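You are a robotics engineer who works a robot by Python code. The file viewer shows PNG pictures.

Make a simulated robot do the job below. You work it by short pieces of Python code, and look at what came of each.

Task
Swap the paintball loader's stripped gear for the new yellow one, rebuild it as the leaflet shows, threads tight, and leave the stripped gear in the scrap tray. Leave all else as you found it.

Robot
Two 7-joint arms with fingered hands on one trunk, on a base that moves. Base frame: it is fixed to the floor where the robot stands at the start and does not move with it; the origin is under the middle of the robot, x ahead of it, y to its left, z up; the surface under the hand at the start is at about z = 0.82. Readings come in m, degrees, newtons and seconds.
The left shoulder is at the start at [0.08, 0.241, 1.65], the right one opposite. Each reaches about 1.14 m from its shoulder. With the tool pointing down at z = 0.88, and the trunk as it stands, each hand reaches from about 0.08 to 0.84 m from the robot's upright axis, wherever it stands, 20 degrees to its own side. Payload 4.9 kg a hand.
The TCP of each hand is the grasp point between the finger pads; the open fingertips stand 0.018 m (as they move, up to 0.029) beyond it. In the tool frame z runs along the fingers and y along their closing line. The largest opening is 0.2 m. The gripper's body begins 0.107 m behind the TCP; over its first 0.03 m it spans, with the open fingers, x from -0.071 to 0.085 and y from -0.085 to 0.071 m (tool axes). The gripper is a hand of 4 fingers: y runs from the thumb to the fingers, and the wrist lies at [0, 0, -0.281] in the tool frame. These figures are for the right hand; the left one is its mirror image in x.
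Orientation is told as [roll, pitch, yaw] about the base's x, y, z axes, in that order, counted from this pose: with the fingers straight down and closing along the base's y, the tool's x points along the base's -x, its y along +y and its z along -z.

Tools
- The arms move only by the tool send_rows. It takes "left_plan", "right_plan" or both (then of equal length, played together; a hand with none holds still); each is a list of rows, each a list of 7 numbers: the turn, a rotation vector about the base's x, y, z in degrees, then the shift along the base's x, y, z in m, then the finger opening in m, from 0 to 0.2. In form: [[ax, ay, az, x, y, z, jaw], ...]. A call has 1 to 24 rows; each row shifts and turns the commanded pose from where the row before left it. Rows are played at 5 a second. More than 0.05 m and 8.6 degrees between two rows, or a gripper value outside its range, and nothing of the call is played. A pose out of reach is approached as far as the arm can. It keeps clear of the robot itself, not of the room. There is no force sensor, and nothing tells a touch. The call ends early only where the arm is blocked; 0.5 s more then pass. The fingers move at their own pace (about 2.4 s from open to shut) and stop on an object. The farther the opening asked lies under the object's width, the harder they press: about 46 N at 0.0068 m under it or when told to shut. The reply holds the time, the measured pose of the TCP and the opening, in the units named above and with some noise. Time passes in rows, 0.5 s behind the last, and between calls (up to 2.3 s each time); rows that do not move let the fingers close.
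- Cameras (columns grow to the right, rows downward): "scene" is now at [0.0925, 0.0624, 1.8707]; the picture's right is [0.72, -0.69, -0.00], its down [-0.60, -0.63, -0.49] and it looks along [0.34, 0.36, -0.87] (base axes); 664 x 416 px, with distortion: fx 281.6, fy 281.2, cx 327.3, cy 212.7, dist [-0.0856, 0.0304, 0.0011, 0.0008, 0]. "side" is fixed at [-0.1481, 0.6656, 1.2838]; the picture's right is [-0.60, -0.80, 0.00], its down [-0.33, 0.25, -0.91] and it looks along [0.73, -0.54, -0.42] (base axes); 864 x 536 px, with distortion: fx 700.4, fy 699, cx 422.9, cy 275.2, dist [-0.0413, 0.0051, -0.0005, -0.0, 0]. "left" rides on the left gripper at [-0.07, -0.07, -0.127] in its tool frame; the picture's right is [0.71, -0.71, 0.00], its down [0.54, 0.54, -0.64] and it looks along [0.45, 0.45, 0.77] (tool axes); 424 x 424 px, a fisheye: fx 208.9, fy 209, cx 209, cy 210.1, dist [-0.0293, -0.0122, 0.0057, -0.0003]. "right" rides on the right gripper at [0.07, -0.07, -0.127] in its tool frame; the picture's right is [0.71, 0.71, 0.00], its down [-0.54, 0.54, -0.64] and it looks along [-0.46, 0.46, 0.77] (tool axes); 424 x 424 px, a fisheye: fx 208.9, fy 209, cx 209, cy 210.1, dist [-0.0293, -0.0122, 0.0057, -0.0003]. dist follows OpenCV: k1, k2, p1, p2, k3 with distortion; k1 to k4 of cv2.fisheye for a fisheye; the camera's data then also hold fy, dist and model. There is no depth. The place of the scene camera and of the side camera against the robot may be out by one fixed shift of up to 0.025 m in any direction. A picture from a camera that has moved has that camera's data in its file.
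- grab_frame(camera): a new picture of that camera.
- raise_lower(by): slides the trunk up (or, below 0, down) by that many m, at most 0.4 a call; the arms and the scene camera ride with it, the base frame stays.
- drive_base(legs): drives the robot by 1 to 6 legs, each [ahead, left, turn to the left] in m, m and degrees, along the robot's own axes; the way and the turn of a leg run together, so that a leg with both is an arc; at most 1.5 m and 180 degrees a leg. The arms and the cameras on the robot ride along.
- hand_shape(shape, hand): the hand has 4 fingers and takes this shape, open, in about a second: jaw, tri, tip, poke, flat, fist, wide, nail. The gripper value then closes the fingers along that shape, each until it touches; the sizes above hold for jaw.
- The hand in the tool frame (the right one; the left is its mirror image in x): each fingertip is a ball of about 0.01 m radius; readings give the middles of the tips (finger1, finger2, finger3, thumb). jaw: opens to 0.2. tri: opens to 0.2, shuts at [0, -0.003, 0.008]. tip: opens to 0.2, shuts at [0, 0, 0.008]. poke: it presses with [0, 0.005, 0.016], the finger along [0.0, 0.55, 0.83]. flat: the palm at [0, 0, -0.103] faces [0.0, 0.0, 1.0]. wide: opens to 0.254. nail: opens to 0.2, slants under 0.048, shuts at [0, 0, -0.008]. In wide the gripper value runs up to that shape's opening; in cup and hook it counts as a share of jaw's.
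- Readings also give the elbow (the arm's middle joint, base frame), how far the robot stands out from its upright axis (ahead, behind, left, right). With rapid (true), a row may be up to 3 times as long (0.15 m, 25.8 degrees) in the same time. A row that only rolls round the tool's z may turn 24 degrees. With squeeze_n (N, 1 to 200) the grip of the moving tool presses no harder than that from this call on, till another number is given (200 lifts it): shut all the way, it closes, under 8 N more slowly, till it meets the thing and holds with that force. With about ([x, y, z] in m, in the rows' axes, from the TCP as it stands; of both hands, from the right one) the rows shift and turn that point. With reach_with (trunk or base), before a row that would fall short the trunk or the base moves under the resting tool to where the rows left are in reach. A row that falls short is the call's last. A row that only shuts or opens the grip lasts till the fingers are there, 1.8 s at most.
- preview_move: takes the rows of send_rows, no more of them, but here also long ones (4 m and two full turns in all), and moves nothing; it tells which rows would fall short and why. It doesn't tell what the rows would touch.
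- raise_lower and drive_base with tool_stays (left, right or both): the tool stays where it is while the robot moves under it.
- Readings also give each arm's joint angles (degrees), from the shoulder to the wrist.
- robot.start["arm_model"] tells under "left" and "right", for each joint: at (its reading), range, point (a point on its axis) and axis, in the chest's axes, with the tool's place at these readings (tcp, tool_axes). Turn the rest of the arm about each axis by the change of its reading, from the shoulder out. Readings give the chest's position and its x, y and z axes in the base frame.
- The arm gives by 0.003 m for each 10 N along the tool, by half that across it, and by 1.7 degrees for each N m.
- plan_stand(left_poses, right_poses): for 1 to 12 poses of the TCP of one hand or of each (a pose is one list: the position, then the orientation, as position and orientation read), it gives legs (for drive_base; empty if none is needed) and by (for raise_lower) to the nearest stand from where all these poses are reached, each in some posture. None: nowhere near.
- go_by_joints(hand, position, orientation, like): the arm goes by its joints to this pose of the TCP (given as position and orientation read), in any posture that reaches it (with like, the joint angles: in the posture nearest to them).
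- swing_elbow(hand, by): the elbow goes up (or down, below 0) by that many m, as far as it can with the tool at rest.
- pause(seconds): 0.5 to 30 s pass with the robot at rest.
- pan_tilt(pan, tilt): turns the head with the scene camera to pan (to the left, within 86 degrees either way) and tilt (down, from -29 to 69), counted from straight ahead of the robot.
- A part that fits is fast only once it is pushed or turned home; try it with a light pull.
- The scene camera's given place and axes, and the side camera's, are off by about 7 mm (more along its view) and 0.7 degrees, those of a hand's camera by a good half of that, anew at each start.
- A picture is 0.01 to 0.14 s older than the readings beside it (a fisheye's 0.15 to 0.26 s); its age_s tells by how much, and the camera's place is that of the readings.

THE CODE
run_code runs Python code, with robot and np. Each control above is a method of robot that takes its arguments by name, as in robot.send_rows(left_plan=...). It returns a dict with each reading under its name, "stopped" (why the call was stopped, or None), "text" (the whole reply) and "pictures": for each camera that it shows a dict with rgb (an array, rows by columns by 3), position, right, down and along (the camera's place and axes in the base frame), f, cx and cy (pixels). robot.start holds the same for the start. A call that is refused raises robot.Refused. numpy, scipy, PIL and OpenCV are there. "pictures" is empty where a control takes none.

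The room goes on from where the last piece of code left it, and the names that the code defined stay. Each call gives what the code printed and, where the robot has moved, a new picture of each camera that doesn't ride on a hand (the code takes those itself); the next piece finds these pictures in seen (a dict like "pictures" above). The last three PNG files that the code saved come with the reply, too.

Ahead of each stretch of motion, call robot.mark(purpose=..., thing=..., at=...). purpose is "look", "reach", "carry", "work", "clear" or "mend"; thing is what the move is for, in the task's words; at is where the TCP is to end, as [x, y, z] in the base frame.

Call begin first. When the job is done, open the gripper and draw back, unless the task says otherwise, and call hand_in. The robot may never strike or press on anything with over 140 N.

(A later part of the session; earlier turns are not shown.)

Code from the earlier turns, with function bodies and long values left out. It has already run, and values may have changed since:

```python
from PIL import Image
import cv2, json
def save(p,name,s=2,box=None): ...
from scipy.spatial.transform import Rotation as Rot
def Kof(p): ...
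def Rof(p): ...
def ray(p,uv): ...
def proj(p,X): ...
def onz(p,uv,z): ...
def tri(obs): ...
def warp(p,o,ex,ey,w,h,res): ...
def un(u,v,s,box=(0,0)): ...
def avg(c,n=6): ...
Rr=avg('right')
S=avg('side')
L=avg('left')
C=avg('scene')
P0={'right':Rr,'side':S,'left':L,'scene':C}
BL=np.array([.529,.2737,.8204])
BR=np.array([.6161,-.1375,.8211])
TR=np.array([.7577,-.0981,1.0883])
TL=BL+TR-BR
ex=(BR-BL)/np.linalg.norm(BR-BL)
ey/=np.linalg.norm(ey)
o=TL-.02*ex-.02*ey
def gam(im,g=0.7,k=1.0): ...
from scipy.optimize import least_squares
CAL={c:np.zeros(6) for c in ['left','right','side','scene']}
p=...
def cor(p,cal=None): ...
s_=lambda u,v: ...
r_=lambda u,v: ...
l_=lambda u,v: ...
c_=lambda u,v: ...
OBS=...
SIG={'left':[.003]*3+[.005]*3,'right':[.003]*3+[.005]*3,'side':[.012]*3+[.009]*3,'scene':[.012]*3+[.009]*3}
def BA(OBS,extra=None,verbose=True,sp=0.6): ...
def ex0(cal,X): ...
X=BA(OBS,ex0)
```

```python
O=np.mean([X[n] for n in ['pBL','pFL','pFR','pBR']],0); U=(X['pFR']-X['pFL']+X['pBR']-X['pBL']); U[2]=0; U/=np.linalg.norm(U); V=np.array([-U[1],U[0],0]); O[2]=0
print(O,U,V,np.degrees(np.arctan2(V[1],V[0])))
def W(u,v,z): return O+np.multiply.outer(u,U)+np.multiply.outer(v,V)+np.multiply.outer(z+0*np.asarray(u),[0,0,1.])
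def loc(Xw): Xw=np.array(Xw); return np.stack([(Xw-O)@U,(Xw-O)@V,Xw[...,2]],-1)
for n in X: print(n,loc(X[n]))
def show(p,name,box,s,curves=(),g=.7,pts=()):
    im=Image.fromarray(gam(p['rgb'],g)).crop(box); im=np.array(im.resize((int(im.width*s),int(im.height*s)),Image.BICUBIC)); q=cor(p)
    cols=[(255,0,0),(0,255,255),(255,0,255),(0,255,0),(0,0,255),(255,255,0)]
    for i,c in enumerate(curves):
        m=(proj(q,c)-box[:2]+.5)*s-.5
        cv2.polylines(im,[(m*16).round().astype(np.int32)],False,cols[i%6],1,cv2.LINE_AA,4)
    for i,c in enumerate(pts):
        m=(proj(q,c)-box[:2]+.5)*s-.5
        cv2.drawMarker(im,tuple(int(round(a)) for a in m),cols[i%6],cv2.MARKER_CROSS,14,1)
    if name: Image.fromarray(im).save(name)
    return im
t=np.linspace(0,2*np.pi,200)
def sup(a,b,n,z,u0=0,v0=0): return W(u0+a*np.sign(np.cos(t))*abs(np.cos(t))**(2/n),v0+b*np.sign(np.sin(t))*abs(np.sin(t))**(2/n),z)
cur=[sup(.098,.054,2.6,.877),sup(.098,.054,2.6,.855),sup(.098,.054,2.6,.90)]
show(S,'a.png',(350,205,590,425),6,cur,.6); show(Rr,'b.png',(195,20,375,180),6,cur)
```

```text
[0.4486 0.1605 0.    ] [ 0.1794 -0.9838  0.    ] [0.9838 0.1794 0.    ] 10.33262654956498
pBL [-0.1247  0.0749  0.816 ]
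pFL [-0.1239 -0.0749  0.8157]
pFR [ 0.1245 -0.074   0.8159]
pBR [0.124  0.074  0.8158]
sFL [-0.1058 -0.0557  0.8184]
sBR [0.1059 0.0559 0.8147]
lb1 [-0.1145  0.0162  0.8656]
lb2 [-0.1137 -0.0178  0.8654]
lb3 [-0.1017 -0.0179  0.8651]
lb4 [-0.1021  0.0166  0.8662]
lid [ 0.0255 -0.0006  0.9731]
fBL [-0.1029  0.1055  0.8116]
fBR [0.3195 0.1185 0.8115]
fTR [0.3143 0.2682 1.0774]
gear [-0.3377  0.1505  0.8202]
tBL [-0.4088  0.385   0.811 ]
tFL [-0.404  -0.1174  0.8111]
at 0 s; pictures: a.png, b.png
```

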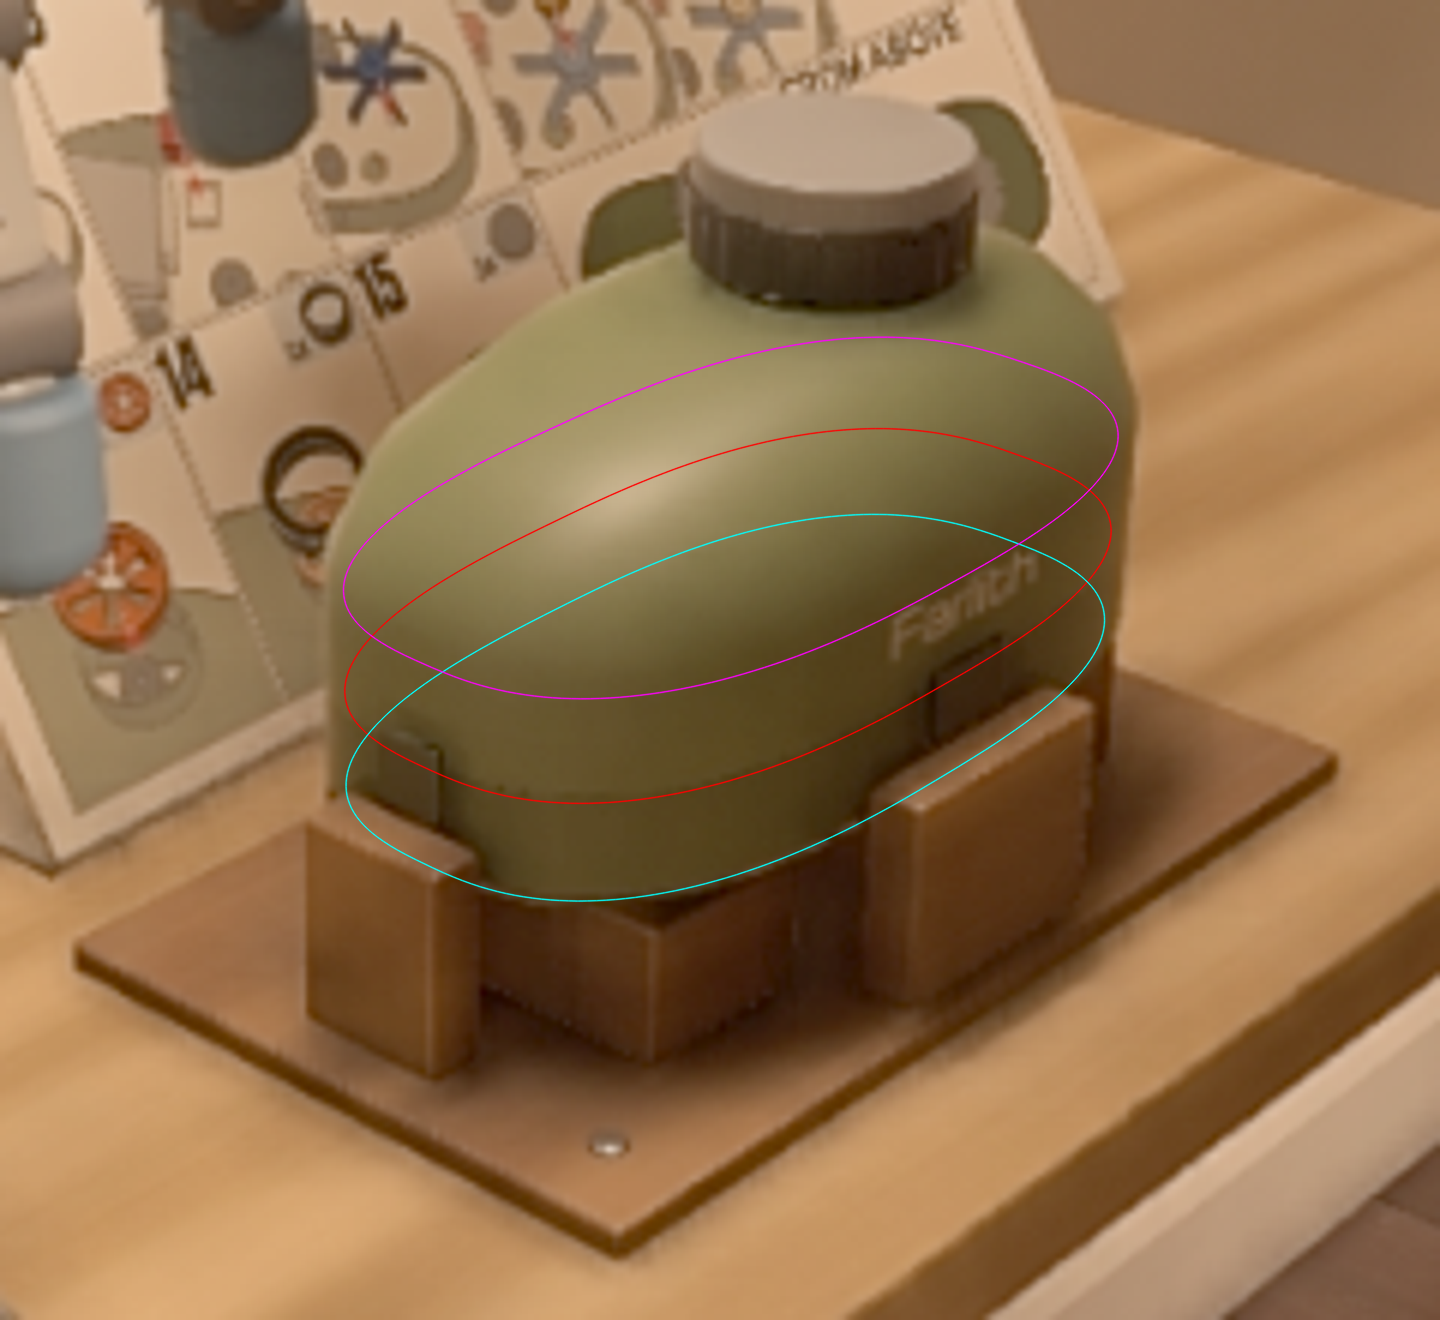

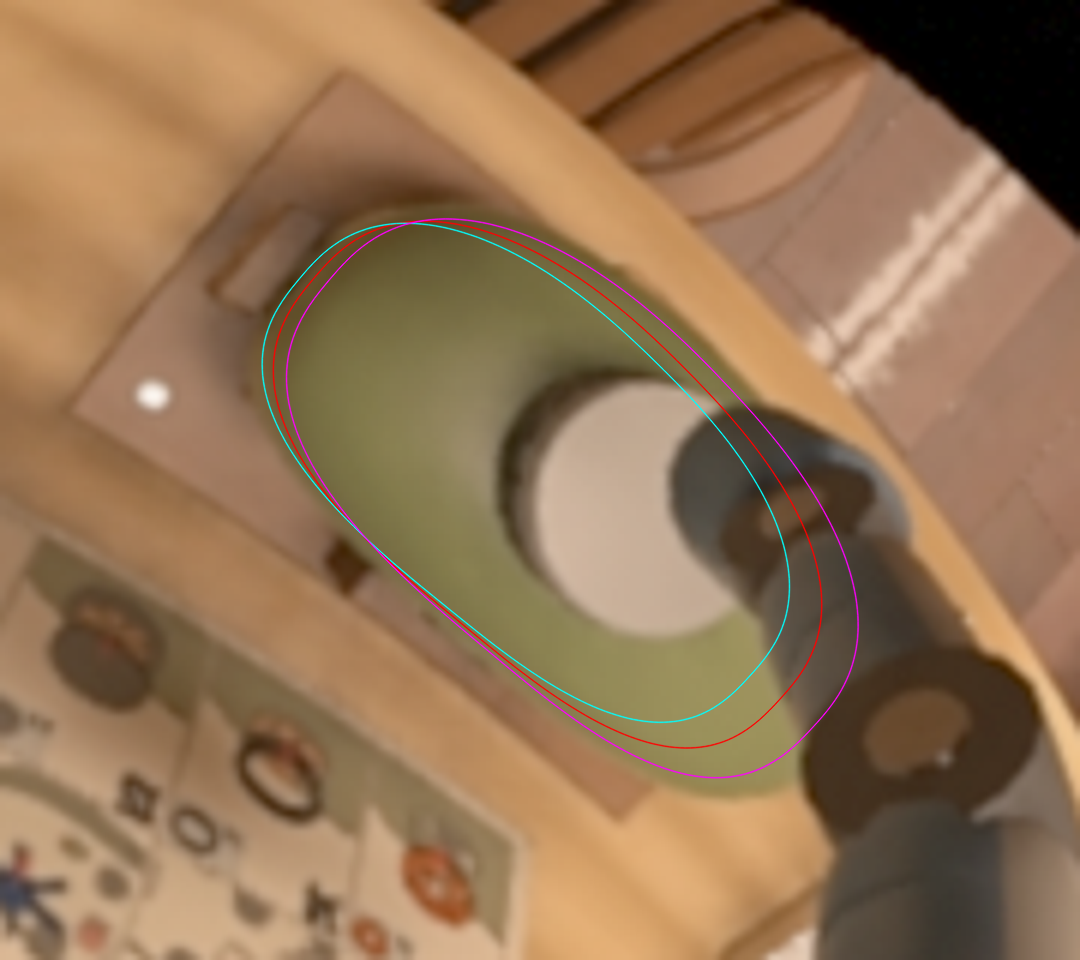

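```python
R0=np.diag([-1.,1,-1])
def Rrpy(o): return Rot.from_euler('xyz',o,degrees=True).as_matrix()@R0
def rpy(R): return Rot.from_matrix(R@R0).as_euler('xyz',degrees=True)
def Ry(y): return Rrpy([0,0,y])
def read(n=5):
    rs=[robot.grab_frame(camera='left') for i in range(n)]; out={}
    for h in ['left','right']:
        out[h]=dict(p=np.mean([r[h+'_position'] for r in rs],0),R=Rot.from_matrix([Rrpy(r[h+'_orientation']) for r in rs]).mean().as_matrix(),
            jaw=np.mean([r[h+'_opening'] for r in rs]),tips=np.mean([r[h+'_fingertips'] for r in rs],0),q=np.mean([r[h+'_joint angles'] for r in rs],0),sd=np.std([r[h+'_position'] for r in rs],0))
    out['t']=rs[-1]['time_s']; out['chest']=np.mean([r['chest position'] for r in rs],0)
    return out
m=read(10); print(m)
CMD={h:[m[h]['p'].copy(),m[h]['R'].copy(),0.2] for h in ['left','right']}
def mk(h,wps,step=.035,astep=8.):
    # wps: (pos|None, R|None, jaw|None, n|None)
    p,R,j=CMD[h]; rows=[]; poses=[]
    for w in wps:
        w=list(w)+[None]*(4-len(w))
        p2=p if w[0] is None else np.array(w[0],float); R2=R if w[1] is None else (Ry(w[1]) if np.isscalar(w[1]) else w[1]); j2=j if w[2] is None else w[2]
        rv=Rot.from_matrix(R2@R.T).as_rotvec(degrees=True)
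        n=w[3] or max(1,int(np.ceil(max(np.linalg.norm(p2-p)/step,np.linalg.norm(rv)/astep)-1e-6)))
        for i in range(1,n+1):
            rows.append([*(rv/n),*((p2-p)/n),float(j+(j2-j)*i/n)]); poses.append([p+(p2-p)*i/n,Rot.from_rotvec(rv*i/n,degrees=True).as_matrix()@R,j+(j2-j)*i/n])
        p,R,j=p2,R2,j2
    return [[float(a) for a in r] for r in rows],poses
LAST={}
def status(hs=('left','right'),n=5):
    m=read(n)
    for h in hs:
        print(h,'t',m['t'],'loc',loc(m[h]['p']),'rpy',rpy(m[h]['R']).round(1),'jaw %.4f'%m[h]['jaw'],'meas-cmd mm',((m[h]['p']-CMD[h][0])*1e3).round(1),'deg',Rot.from_matrix(m[h]['R']@CMD[h][1].T).as_rotvec(degrees=True).round(1),'q',m[h]['q'].round(0))
    return m
def go(left=None,right=None,quiet=False,step=.035,astep=8.,**kw):
    global LAST
    pl={h:mk(h,w,step,astep) for h,w in (('left',left),('right',right)) if w}
    n=max(len(v[0]) for v in pl.values())
    for h,(r,ps) in pl.items():
        while len(r)<n: r.append([0,0,0,0,0,0,r[-1][6]]); ps.append(ps[-1])
    for i in range(0,n,24):
        LAST=robot.send_rows(**{h+'_plan':v[0][i:i+24] for h,v in pl.items()},**kw)
        for h,v in pl.items(): CMD[h]=list(v[1][min(i+23,n-1)])
        if LAST['stopped']:
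            print('STOPPED',LAST['stopped']); print(LAST['text']); status(list(pl)); raise RuntimeError('stopped')
    if not quiet: return status(list(pl))
def bez(h,ctrl,R=None,jaw=None,step=.035,astep=8.,r0=0.,r1=1.,start=None):
    # smooth path from the commanded pose through Bezier control points, eased at the ends
    p,Ra,j=start or CMD[h]; Pn=np.array([p]+[np.array(c,float) for c in ctrl]); Rb=Ra if R is None else (Ry(R) if np.isscalar(R) else R); j2=j if jaw is None else jaw
    from scipy.special import comb
    k=len(Pn)-1; tt=np.linspace(0,1,400); B=sum(comb(k,i)*((1-tt)**(k-i)*tt**i)[:,None]*Pn[i] for i in range(k+1))
    s=np.r_[0,np.cumsum(np.linalg.norm(np.diff(B,axis=0),axis=1))]; rv=Rot.from_matrix(Rb@Ra.T).as_rotvec(degrees=True)
    n=max(2,int(np.ceil(1.25*max(s[-1]/step,np.linalg.norm(rv)/astep/(r1-r0))))); out=[]
    for i in range(1,n+1):
        a=i/n; a=.5*a+.5*(3*a*a-2*a**3); b=np.clip((a-r0)/(r1-r0),0,1)
        out.append((np.array([np.interp(a*s[-1],s,B[:,c]) for c in range(3)]),Rot.from_rotvec(rv*b,degrees=True).as_matrix()@Ra,j+(j2-j)*b,1))
    return out
IM={}
def snap(c,name=None,n=5):
    p=avg(c,n); p['cam']=c
    if name: IM[name]=p
    return p
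YAW=10.33
SH=W(.002,0,.905)
robot.mark(purpose='reach',thing='top shell of the paintball loader',at=SH.tolist())
go(right=bez('right',[W(.002,0,1.10),W(.002,0,1.01)],YAW-45))
p=snap('right','r1'); save(gam(p['rgb'],.8),'a.png',2.5)
TLn=X['fBL']+X['fTR']-X['fBR']; ex=X['fBR']-X['fBL']; ex/=np.linalg.norm(ex); ey=X['fBL']-TLn; ey-=ex*(ey@ex); ey/=np.linalg.norm(ey)
Image.fromarray(gam(warp(cor(p),TLn-.01*ex,ex,ey,.44,.32,.0003),.8)).save('b.png')
```

```text
Traceback (most recent call last):
  File "code7", line 13, in <module>
    m=read(10); print(m)
  File "code7", line 9, in read
    out[h]=dict(p=np.mean([r[h+'_position'] for r in rs],0),R=Rot.from_matrix([Rrpy(r[h+'_orientation']) for r in rs]).mean().as_matrix(),
                           ~^^^^^^^^^^^^^^^
KeyError: 'left_position'
at 0 s; pictures: none, as the robot has not moved
```

```python
r=robot.grab_frame(camera='left'); print({k:v for k,v in r.items() if k!='pictures'})
print([a for a in dir(robot) if not a.startswith('_')])
for i in range(4):
    p=robot.grab_frame(camera='right')['pictures']['right']; print(p['position'],p['right'],p['along'])
r=robot.preview_move(right_plan=[[0,0,-34.7,-.13,.065,-.19,.2]]); print({k:v for k,v in r.items() if k!='pictures'})
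```

```text
{'stopped': None, 'text': 'taken', 'taken': ''}
['Refused', 'start']
[0.5085 0.0224 1.2259] [-0.7067  0.7075 -0.0011] [ 0.4549  0.4533 -0.7666]
[0.5085 0.0224 1.2259] [-0.7067  0.7075 -0.0011] [ 0.4549  0.4533 -0.7666]
[0.5085 0.0224 1.2259] [-0.7067  0.7075 -0.0011] [ 0.4549  0.4533 -0.7666]
[0.5085 0.0224 1.2259] [-0.7067  0.7075 -0.0011] [ 0.4549  0.4533 -0.7666]
{'stopped': None, 'text': 'every row is in reach\nright fingertips at the last pose, as now bent (base frame): [[0.359, 0.219, 0.901], [0.511, 0.246, 0.901], [0.539, 0.095, 0.901], [0.386, 0.066, 0.901]]', 'every row is in reach': '', 'right fingertips at the last pose, as now bent (base frame)': [[0.359, 0.219, 0.901], [0.511, 0.246, 0.901], [0.539, 0.095, 0.901], [0.386, 0.066, 0.901]]}
at 0 s; pictures: scene, side
```

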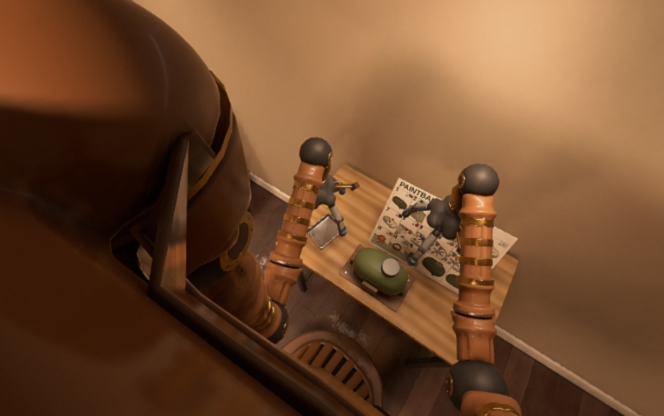

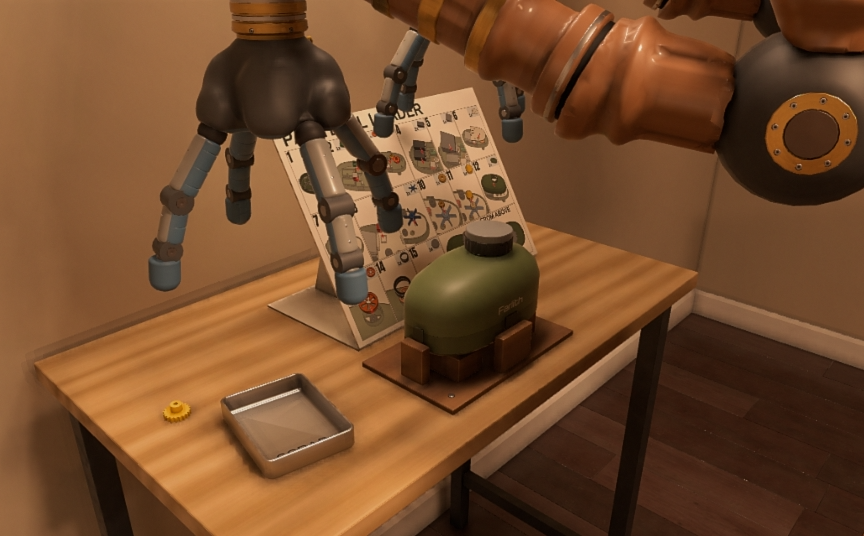

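```python
LAST=robot.start
def read(r=None):
    r=r or LAST; out={}
    for h in ['left','right']:
        out[h]=dict(p=np.array(r[h+'_position']),R=Rrpy(r[h+'_orientation']),jaw=r[h+'_opening'],tips=np.array(r[h+'_fingertips']),q=np.array(r[h+'_joint angles']))
    out['t']=r['time_s']; out['chest']=np.array(r['chest position'])
    return out
m=read()
CMD={h:[m[h]['p'].copy(),Ry(0),0.2] for h in ['left','right']}
def mk(h,wps,step=.035,astep=8.):
    p,R,j=CMD[h]; rows=[]; poses=[]
    for w in wps:
        w=list(w)+[None]*(4-len(w))
        p2=p if w[0] is None else np.array(w[0],float); R2=R if w[1] is None else (Ry(w[1]) if np.isscalar(w[1]) else w[1]); j2=j if w[2] is None else w[2]
        rv=Rot.from_matrix(R2@R.T).as_rotvec(degrees=True)
        n=w[3] or max(1,int(np.ceil(max(np.linalg.norm(p2-p)/step,np.linalg.norm(rv)/astep)-1e-6)))
        for i in range(1,n+1):
            rows.append([*(rv/n),*((p2-p)/n),float(j+(j2-j)*i/n)]); poses.append([p+(p2-p)*i/n,Rot.from_rotvec(rv*i/n,degrees=True).as_matrix()@R,j+(j2-j)*i/n])
        p,R,j=p2,R2,j2
    return [[float(a) for a in r] for r in rows],poses
def status(hs=('left','right')):
    m=read()
    for h in hs:
        print(h,'t',m['t'],'loc',loc(m[h]['p']),'rpy',rpy(m[h]['R']).round(1),'jaw %.4f'%m[h]['jaw'],'meas-cmd mm',((m[h]['p']-CMD[h][0])*1e3).round(1),'deg',Rot.from_matrix(m[h]['R']@CMD[h][1].T).as_rotvec(degrees=True).round(1),'q',m[h]['q'].round(0),'chest z',m['chest'][2])
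    return m
def go(left=None,right=None,quiet=False,step=.035,astep=8.,**kw):
    global LAST
    pl={h:mk(h,w,step,astep) for h,w in (('left',left),('right',right)) if w}
    n=max(len(v[0]) for v in pl.values())
    for h,(r,ps) in pl.items():
        while len(r)<n: r.append([0,0,0,0,0,0,r[-1][6]]); ps.append(ps[-1])
    for i in range(0,n,24):
        LAST=robot.send_rows(**{h+'_plan':v[0][i:i+24] for h,v in pl.items()},**kw)
        for h,v in pl.items(): CMD[h]=list(v[1][min(i+23,n-1)])
        if LAST['stopped']:
            print('STOPPED',LAST['stopped']); print(LAST['text']); status(list(pl)); raise RuntimeError('stopped')
    if not quiet: return status(list(pl))
def bez(h,ctrl,R=None,jaw=None,step=.035,astep=8.,r0=0.,r1=1.,start=None):
    p,Ra,j=start or CMD[h]; Pn=np.array([p]+[np.array(c,float) for c in ctrl]); Rb=Ra if R is None else (Ry(R) if np.isscalar(R) else R); j2=j if jaw is None else jaw
    from scipy.special import comb
    k=len(Pn)-1; tt=np.linspace(0,1,400); B=sum(comb(k,i)*((1-tt)**(k-i)*tt**i)[:,None]*Pn[i] for i in range(k+1))
    s=np.r_[0,np.cumsum(np.linalg.norm(np.diff(B,axis=0),axis=1))]; rv=Rot.from_matrix(Rb@Ra.T).as_rotvec(degrees=True)
    n=max(2,int(np.ceil(1.25*max(s[-1]/step,np.linalg.norm(rv)/astep/(r1-r0))))); out=[]
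    for i in range(1,n+1):
        a=i/n; a=.5*a+.5*(3*a*a-2*a**3); b=np.clip((a-r0)/(r1-r0),0,1)
        out.append((np.array([np.interp(a*s[-1],s,B[:,c]) for c in range(3)]),Rot.from_rotvec(rv*b,degrees=True).as_matrix()@Ra,j+(j2-j)*b,1))
    return out
IM={}
def snap(c,name=None,n=5):
    p=avg(c,n); p['cam']=c
    if name: IM[name]=p
    return p
YAW=10.33
SH=W(.002,0,.905)
robot.mark(purpose='reach',thing='top shell of the paintball loader',at=SH.tolist())
go(right=bez('right',[W(.002,0,1.10),W(.002,0,1.01)],YAW-45))
print(LAST['text'],LAST['pictures'].keys())
p=snap('right','r1'); save(gam(p['rgb'],.8),'a.png',2.5)
TLn=X['fBL']+X['fTR']-X['fBR']; ex=X['fBR']-X['fBL']; ex/=np.linalg.norm(ex); ey=X['fBL']-TLn; ey-=ex*(ey@ex); ey/=np.linalg.norm(ey)
Image.fromarray(gam(warp(cor(p),TLn-.01*ex,ex,ey,.44,.32,.0003),.8)).save('b.png')
```

```text
right t 2.5 loc [ 0.0034 -0.0002  1.0127] rpy [ -0.2   0.  -34.5] jaw 0.1999 meas-cmd mm [ 0.1 -1.4  2.7] deg [-0.2  0.1  0.2] q [ -31.   12.  -20.   94.    4. -106.   -4.] chest z 1.6501
time_s: 2.5
left_position: [0.4072, 0.4261, 1.0505]
left_orientation: [0.0, 0.2, -0.1]
left_opening: 0.2001
left_shape: jaw
left_fingertips: [[-0.1095, 0.0006, 0.008], [-0.0003, 0.1097, 0.0079], [0.1097, -0.0004, 0.0076], [-0.0004, -0.1106, 0.0078]]
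left_joint angles: [27.2, -8.0, 2.0, 122.4, 0.3, -114.4, 60.9]
left_elbow: [0.0589, 0.2325, 1.2035]
right_position: [0.449, 0.1571, 1.0127]
right_orientation: [-0.2, 0.0, -34.5]
right_opening: 0.1999
right_shape: jaw
right_fingertips: [[0.1085, 0.0004, 0.0082], [-0.0003, 0.1086, 0.0084], [-0.1098, -0.0007, 0.0081], [-0.0004, -0.1098, 0.0081]]
right_joint angles: [-30.9, 12.2, -19.5, 94.4, 4.1, -105.8, -4.4]
right_elbow: [0.1872, -0.1611, 1.22]
right joints allow a turn about the tool's z of: [180.0, -220.0]
trunk travel left (down, up): [-0.667, 0.173]
robot x, y, heading: [0.0012, 0.0025, 0.2]
stands out: [0.554, 0.3, 0.546, 0.346]
chest position: [0.0048, 0.0023, 1.6501]
chest axes: [[1.0, 0.0, -0.0024], [0.0, 1.0, -0.0015], [0.0024, 0.0015, 1.0]]
head pan, tilt: [46.4, 60.2] dict_keys([])
at 2 s; pictures: scene, side, a.png, b.png
```

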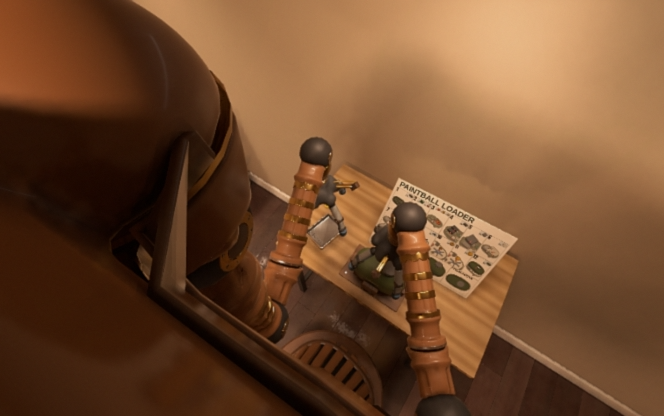

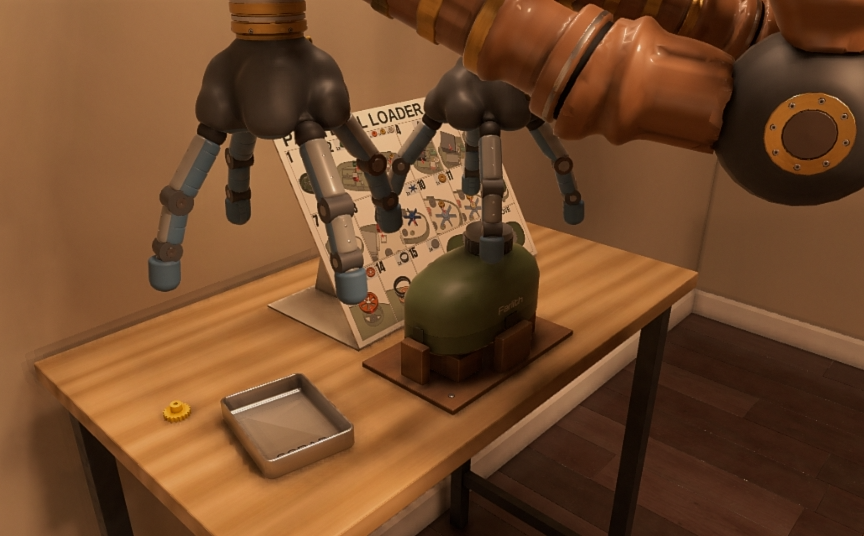

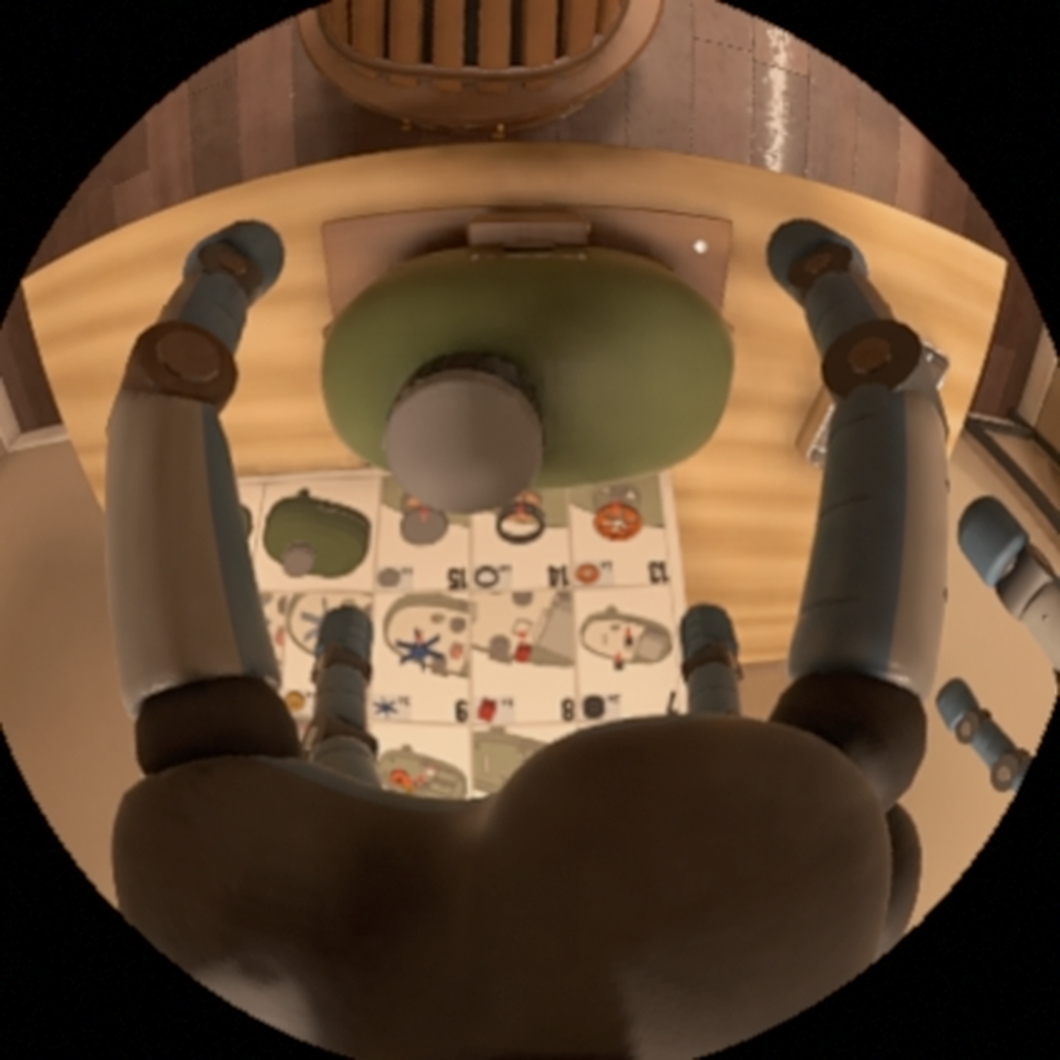

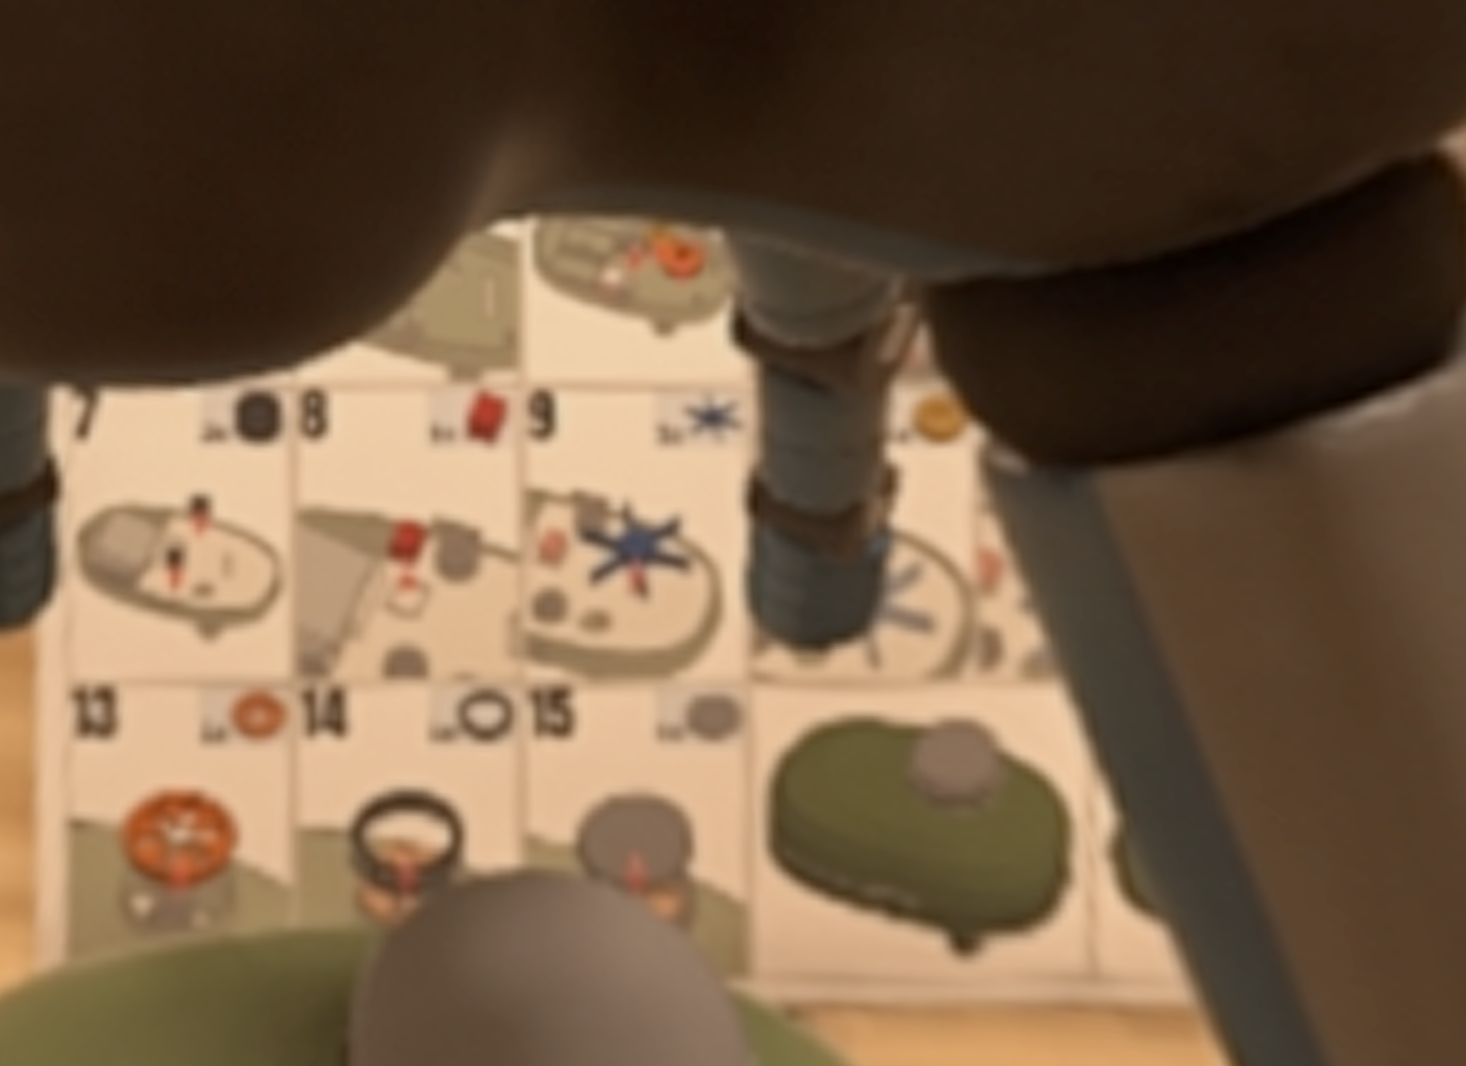

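```python
old=IM['r1']; p=snap('right','r1'); print(old['position'],p['position'],old['along'],p['along'])
MOUNT={'right':(np.array([.07,-.07,-.127]),),'left':(np.array([-.07,-.07,-.127]),)}
for h,q,mm in [('right',Rr,read(robot.start)['right']),('right',old,read()['right']),('left',L,read(robot.start)['left'])]:
    print(h,(q['position']-mm['p'])@mm['R'],'\n',mm['R'].T@Rof(q))
s2=snap('side','s1'); c2=snap('scene','c1')
show(p,'a.png',(110,60,320,230),6,[sup(.1,.057,2.6,.88)],pts=[X[n] for n in X])
save(gam(s2['rgb']),'b.png',5,(360,60,620,300))
```

```text
[0.3513 0.139  1.1394] [0.3513 0.139  1.1394] [ 0.6324  0.1147 -0.7661] [ 0.6324  0.1147 -0.7661]
right [ 0.0718 -0.0709 -0.1276] 
 [[ 0.7067 -0.5407 -0.4562]
 [ 0.7075  0.5411  0.4546]
 [ 0.0011 -0.6441  0.765 ]]
right [ 0.0703 -0.0707 -0.1265] 
 [[ 0.7061 -0.5417 -0.4562]
 [ 0.7082  0.5395  0.4554]
 [-0.0006 -0.6446  0.7645]]
left [-0.0684 -0.0707 -0.1278] 
 [[ 0.7067  0.5441  0.4523]
 [-0.7076  0.5423  0.4531]
 [ 0.0013 -0.6402  0.7682]]
at 2 s; pictures: a.png, b.png
```

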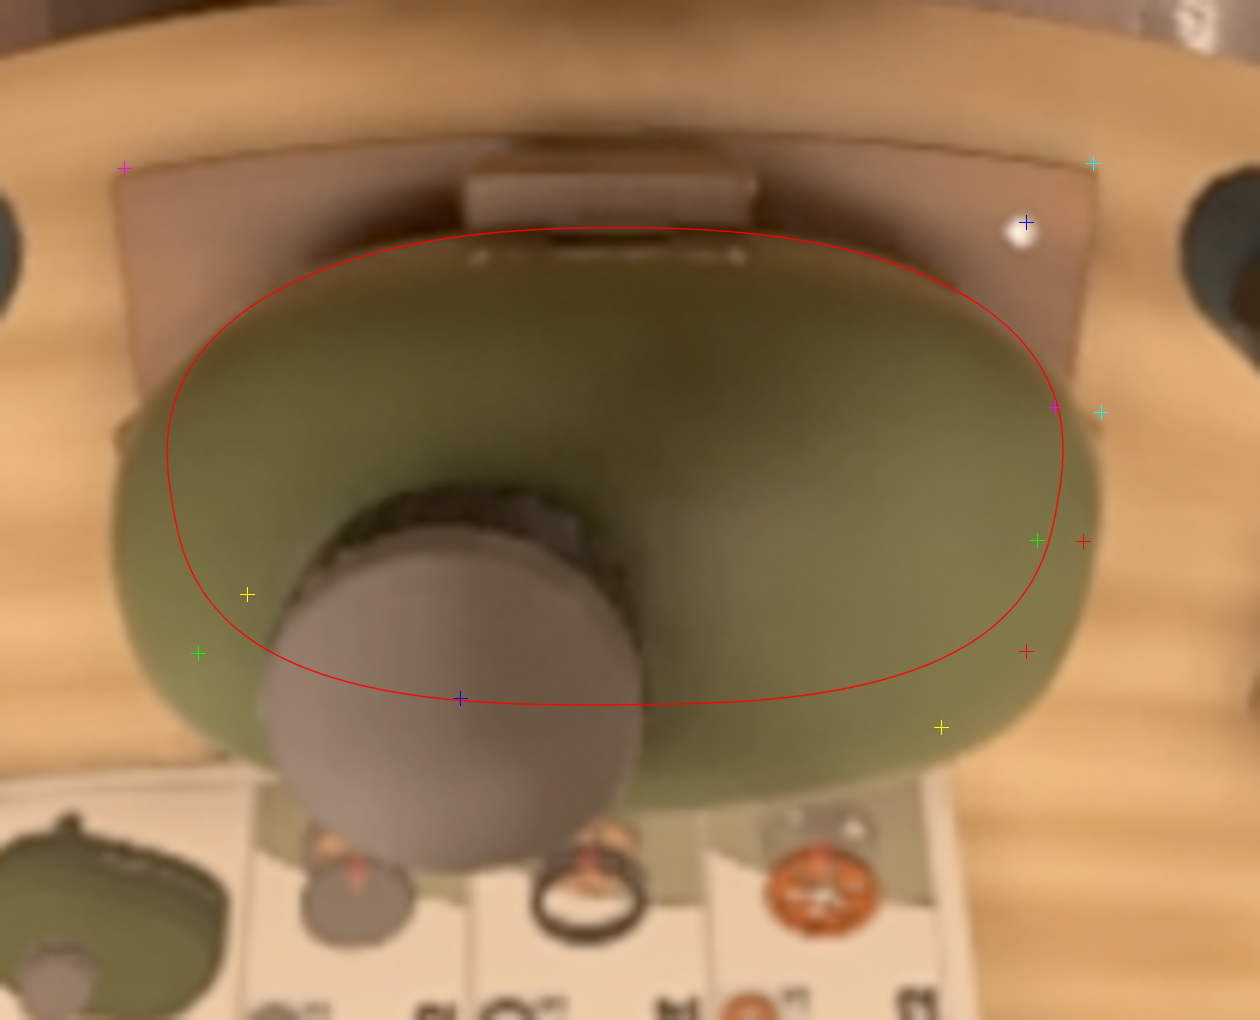

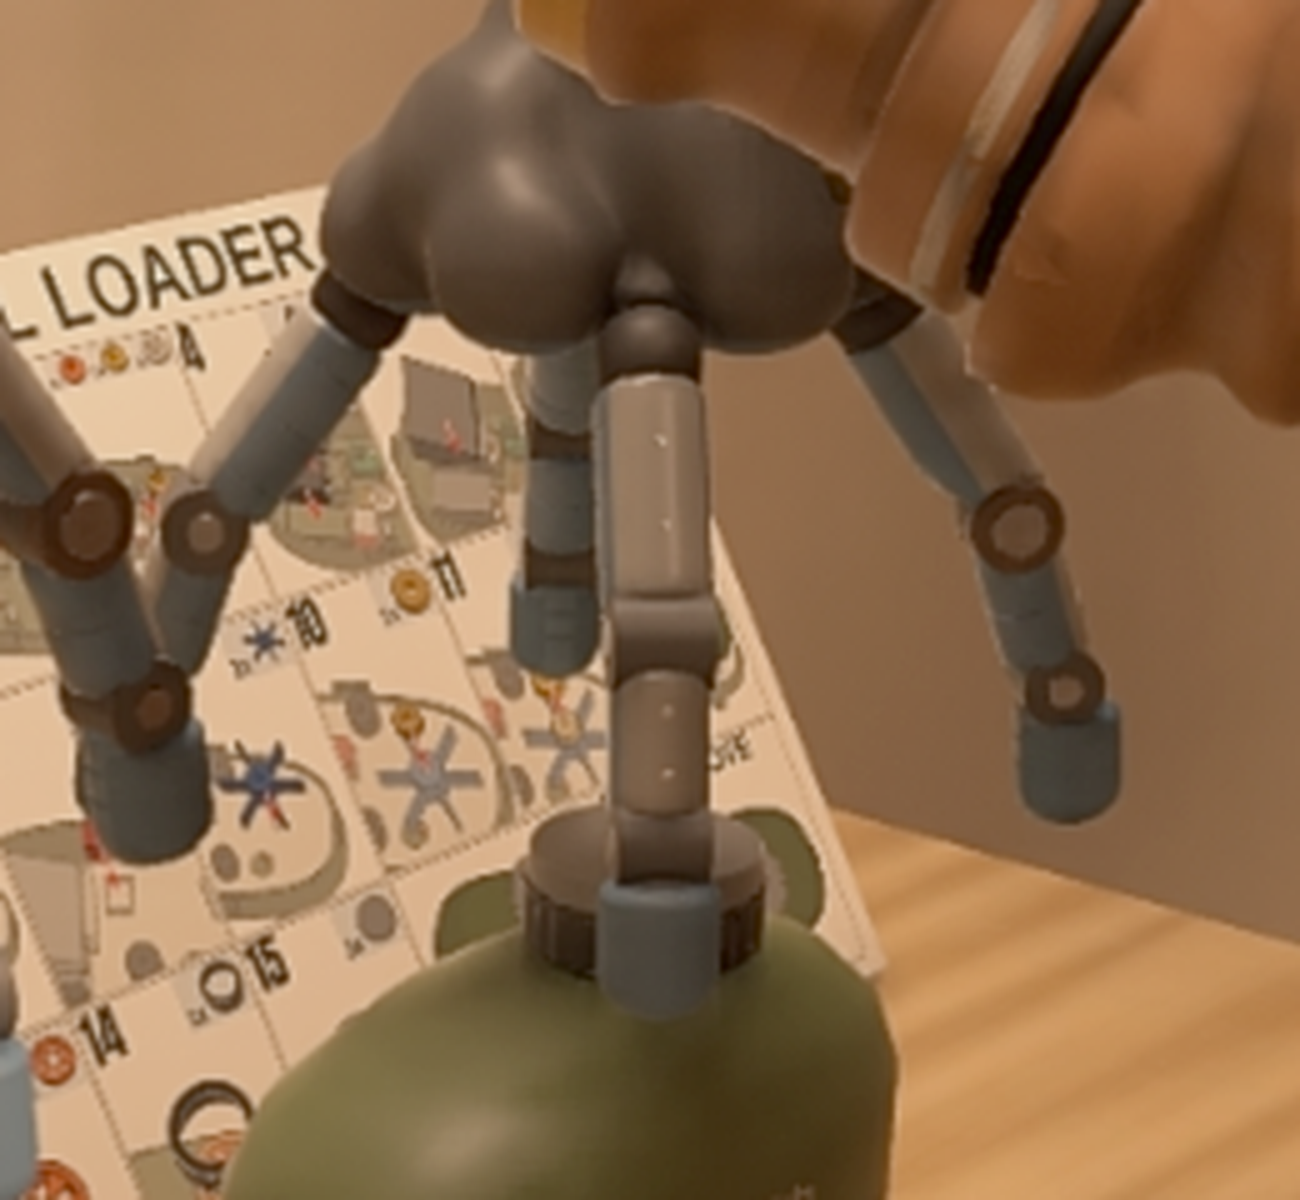

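```python
print(snap('left',n=1)['position'],L['position'])
r1=IM['r1']; f_=lambda u,v:un(u,v,6,(110,60))
OBS['pFR'].append((r1,f_(112,181))); OBS['pFL'].append((r1,f_(1099,174))); OBS['sFL'].append((r1,f_(1020,231))); OBS['lid'].append((r1,f_(452,708)))
OBS['tFL'].append((r1,un(1007,263,2.5))); OBS['tFR']=[(r1,un(22,284,2.5)),(S,(697,272))]
X=BA(OBS,ex0,verbose=False)
def leafplane(X):
    TLn=X['fBL']+X['fTR']-X['fBR']; ex=X['fBR']-X['fBL']; ex/=np.linalg.norm(ex); ey=X['fBL']-TLn; ey-=ex*(ey@ex); ey/=np.linalg.norm(ey); return TLn,ex,ey
def feat(im):
    f=np.log(im.astype(np.float32)+15); f=cv2.GaussianBlur(f,(0,0),2.0)-cv2.GaussianBlur(f,(0,0),10); return f
def match(A,B,cx,cy,h=22,s=10):
    a=A[cy-h:cy+h+1,cx-h:cx+h+1]; b=B[cy-h-s:cy+h+s+1,cx-h-s:cx+h+s+1]
    r=cv2.matchTemplate(b,a,cv2.TM_CCOEFF_NORMED); _,mx,_,(x,y)=cv2.minMaxLoc(r)
    if x in(0,2*s) or y in (0,2*s): return 0,None
    dx=.5*(r[y,x-1]-r[y,x+1])/(r[y,x-1]-2*r[y,x]+r[y,x+1]); dy=.5*(r[y-1,x]-r[y+1,x])/(r[y-1,x]-2*r[y,x]+r[y+1,x])
    return mx,np.array([x+dx-s,y+dy-s])
LP=leafplane(X); RES=.0007
def leafobs(views,thr=.88):
    TLn,ex,ey=LP; o=TLn-.03*ex-.03*ey
    F=[feat(warp(cor(p),o,ex,ey,.48,.365,RES)) for p in views]; out={}
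    pts=[(a,b) for a in np.arange(.04,.42,.0333) for b in np.arange(.02,.30,.03)]
    for a,b in pts:
        cx,cy=int((a+.03)/RES),int((b+.03)/RES); best=[]
        for i in range(len(views)):
            A=F[i][cy-22:cy+23,cx-22:cx+23].mean(2); gy,gx=np.gradient(A); ev=np.linalg.eigvalsh([[np.mean(gx*gx),np.mean(gx*gy)],[np.mean(gx*gy),np.mean(gy*gy)]])
            if ev[0]<1e-4 or ev[0]<.25*ev[1]: continue
            ob=[]
            for j in range(len(views)):
                sc,d=(1,np.zeros(2)) if i==j else match(F[i],F[j],cx,cy)
                if sc>thr: ob.append((views[j],proj(cor(views[j]),o+(cx+d[0])*RES*ex+(cy+d[1])*RES*ey)))
            if len(ob)>len(best): best=ob
        if len({(p['cam'],tuple(np.round(p['position'],2))) for p,_ in best})>=2: out['L%.3f_%.3f'%(a,b)]=best
    return out
LO=leafobs([S,Rr,r1,IM['c1'],IM['s1']]); print(len(LO),[len(v) for v in LO.values()])
from scipy.sparse import lil_matrix
def ex1(cal,X):
    Pn=np.array([X[n] for n in X if n[0]=='L']); Pn=Pn-Pn.mean(0); n=np.linalg.svd(Pn,full_matrices=False)[2][2]; n*=np.sign(n[2])
    return np.r_[ex0(cal,X),Pn@n/.0004]
import time; t0=time.time()
LO2=dict(sorted(LO.items(),key=lambda kv:-len(kv[1]))[:35])
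X=BA({**OBS,**LO2},ex1,sp=.4); print(time.time()-t0)
```

```text
[0.4759 0.3553 1.1779] [0.4755 0.355  1.1781]
64 [4, 4, 4, 4, 2, 4, 4, 3, 3, 2, 4, 4, 3, 2, 2, 3, 3, 3, 4, 3, 4, 2, 2, 3, 3, 4, 4, 4, 4, 2, 3, 4, 4, 4, 4, 3, 2, 2, 3, 3, 3, 3, 3, 2, 2, 2, 2, 2, 2, 2, 2, 2, 2, 2, 2, 2, 2, 2, 2, 2, 2, 3, 3, 4]
left [ 0.0033  0.0002 -0.0057  0.0007  0.0033 -0.0029]
right [-0.0008  0.0008  0.0049 -0.0047 -0.0005  0.0079]
side [-0.0133 -0.0006  0.0089 -0.0002 -0.0017  0.001 ]
scene [ 0.0061  0.001   0.0153 -0.0001  0.0045  0.0094]
pBL [0.5014 0.2927 0.8248] [0.2, 0.1, 0.2, 0.4]
pFL [0.357  0.2665 0.8245] [0.3, 0.4, 0.7, 1.1]
pFR [0.4023 0.0257 0.8246] [0.3, 0.3, 0.3, 0.4]
pBR [0.5447 0.0528 0.8245] [0.2, 1.3]
sFL [0.379  0.2516 0.8266] [0.1, 0.2, 0.3, 0.2]
sBR [0.5238 0.0667 0.8254] [0.2, 0.5]
lb1 [0.4466 0.2728 0.8731] [0.2, 0.3]
lb2 [0.4138 0.2662 0.8729] [0.2, 0.2]
lb3 [0.4159 0.2546 0.8726] [0.1, 0.1]
lb4 [0.4491 0.2609 0.8737] [0.2, 0.3]
lid [0.4544 0.135  0.9775] [0.7, 0.4, 0.4, 0.7]
fBL [0.5347 0.2772 0.8209] [0.6, 0.9, 0.3, 0.8]
fBR [ 0.6211 -0.1277  0.8214] [0.2, 0.2]
fTR [ 0.7658 -0.0976  1.0811] [0.8, 0.7, 0.5]
gear [0.5371 0.5109 0.8286] [0.4, 1.0, 0.5]
tBL [0.7502 0.6199 0.8201] [0.1, 0.3, 2.2]
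tFL [0.2686 0.529  0.8211] [0.1, 1.8, 0.5]
tFR [ 0.4246 -0.2954  0.8144] [0.2, 0.1]
L0.073_0.230 [0.5812 0.2167 0.8843] [0.1, 0.1, 0.1, 0.0]
L0.073_0.260 [0.5665 0.2141 0.8585] [0.1, 0.2, 0.0, 0.0]
L0.107_0.200 [0.6027 0.187  0.9099] [0.0, 0.1, 0.1, 0.0]
L0.107_0.230 [0.5882 0.1841 0.8841] [0.1, 0.2, 0.1, 0.1]
L0.140_0.200 [0.6096 0.1551 0.9099] [0.0, 0.1, 0.1, 0.0]
L0.140_0.230 [0.5952 0.1523 0.8841] [0.0, 0.1, 0.1, 0.1]
L0.173_0.170 [0.6313 0.1252 0.9356] [0.1, 0.1, 0.0, 0.1]
L0.173_0.200 [0.6167 0.1225 0.9098] [0.0, 0.0, 0.0, 0.0]
L0.207_0.140 [0.6528 0.0961 0.9614] [0.0, 0.1, 0.1, 0.0]
L0.207_0.200 [0.6229 0.0911 0.9087] [0.1, 0.3, 0.5, 0.1]
L0.240_0.110 [0.6739 0.0665 0.9867] [0.1, 0.2, 0.1, 0.2]
L0.240_0.140 [0.6596 0.0638 0.9614] [0.1, 0.1, 0.2, 0.1]
L0.240_0.170 [0.6453 0.0608 0.9355] [0.0, 0.1, 0.1, 0.0]
L0.240_0.200 [0.6308 0.058  0.9097] [0.0, 0.1, 0.1, 0.0]
L0.273_0.110 [0.6811 0.0336 0.9866] [0.0, 0.0, 0.1, 0.0]
L0.273_0.140 [0.667  0.0308 0.9614] [0.1, 0.1, 0.0, 0.0]
L0.273_0.170 [0.6523 0.0282 0.9355] [0.0, 0.0, 0.1, 0.0]
L0.273_0.200 [0.6378 0.0253 0.9096] [0.1, 0.0, 0.1, 0.2]
L0.406_0.260 [ 0.6369 -0.1088  0.8579] [0.1, 0.1, 0.1, 0.0]
L0.173_0.020 [0.7033 0.1403 1.0644] [0.0, 0.1, 0.1]
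L0.173_0.050 [0.6889 0.137  1.0386] [0.1, 0.1, 0.1]
L0.173_0.230 [0.6036 0.1182 0.8857] [0.1, 0.1, 0.1]
L0.207_0.050 [0.6959 0.1054 1.0385] [0.1, 0.2, 0.1]
L0.207_0.080 [0.6816 0.1017 1.0127] [0.1, 0.1, 0.1]
L0.207_0.110 [0.6669 0.0989 0.9867] [0.0, 0.0, 0.1]
L0.207_0.170 [0.6382 0.0934 0.9356] [0.0, 0.0, 0.0]
L0.240_0.050 [0.703  0.072  1.0385] [0.1, 0.1, 0.1]
L0.240_0.080 [0.6886 0.069  1.0126] [0.0, 0.0, 0.1]
L0.273_0.080 [0.6957 0.0364 1.0125] [0.0, 0.0, 0.1]
L0.273_0.230 [0.6242 0.0219 0.8851] [0.0, 0.1, 0.2]
L0.306_0.080 [0.7027 0.0042 1.0125] [0.1, 0.1, 0.0]
L0.306_0.110 [0.6881 0.0018 0.9866] [0.1, 0.1, 0.0]
L0.306_0.140 [ 0.6739 -0.0012  0.9613] [0.1, 0.1, 0.1]
L0.306_0.170 [ 0.6593 -0.0038  0.9354] [0.1, 0.0, 0.0]
L0.306_0.200 [ 0.6447 -0.0064  0.9095] [0.1, 0.1, 0.2]
64.66314721107483
at 2 s; pictures: none, as the robot has not moved
```

```python
O=np.mean([X[n] for n in ['pBL','pFL','pFR','pBR']],0); U=(X['pFR']-X['pFL']+X['pBR']-X['pBL']); U[2]=0; U/=np.linalg.norm(U); V=np.array([-U[1],U[0],0]); O[2]=0
YAW=np.degrees(np.arctan2(V[1],V[0])); print(O,YAW)
SH=W(0,0,.909)
robot.mark(purpose='reach',thing='top shell of the paintball loader',at=SH.tolist())
go(right=bez('right',[W(0,0,.96),SH],YAW-45,.18,step=.025))
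m=go(right=[(None,None,.12,1),(None,None,.12,2)],squeeze_n=40)
print(m['right']['tips'])
p=snap('right','r2'); save(gam(p['rgb'],.8),'a.png',2.5); save(gam(snap('side','s2')['rgb']),'b.png',5,(350,160,610,420))
```

```text
[0.4513 0.1594 0.    ] 10.439948014865333
right t 4.2 loc [-0.0004 -0.0032  0.9079] rpy [ -0.3   0.  -34.5] jaw 0.1756 meas-cmd mm [-3.2 -0.2 -1.1] deg [-0.2  0.2  0.1] q [-31.  12. -20.  81.   4. -92.  -5.] chest z 1.6501
right t 6.1 loc [-0.0007 -0.0031  0.9078] rpy [  0.1  -0.1 -34.7] jaw 0.1367 meas-cmd mm [-3.1  0.2 -1.2] deg [ 0.  -0.1 -0.1] q [-31.  12. -20.  81.   4. -92.  -4.] chest z 1.6501
[[ 0.0768 -0.0021  0.0078]
 [-0.0024  0.0799  0.0077]
 [-0.081   0.0015  0.0084]
 [ 0.0009 -0.0782  0.0079]]
at 6 s; pictures: scene, side, a.png, b.png
```

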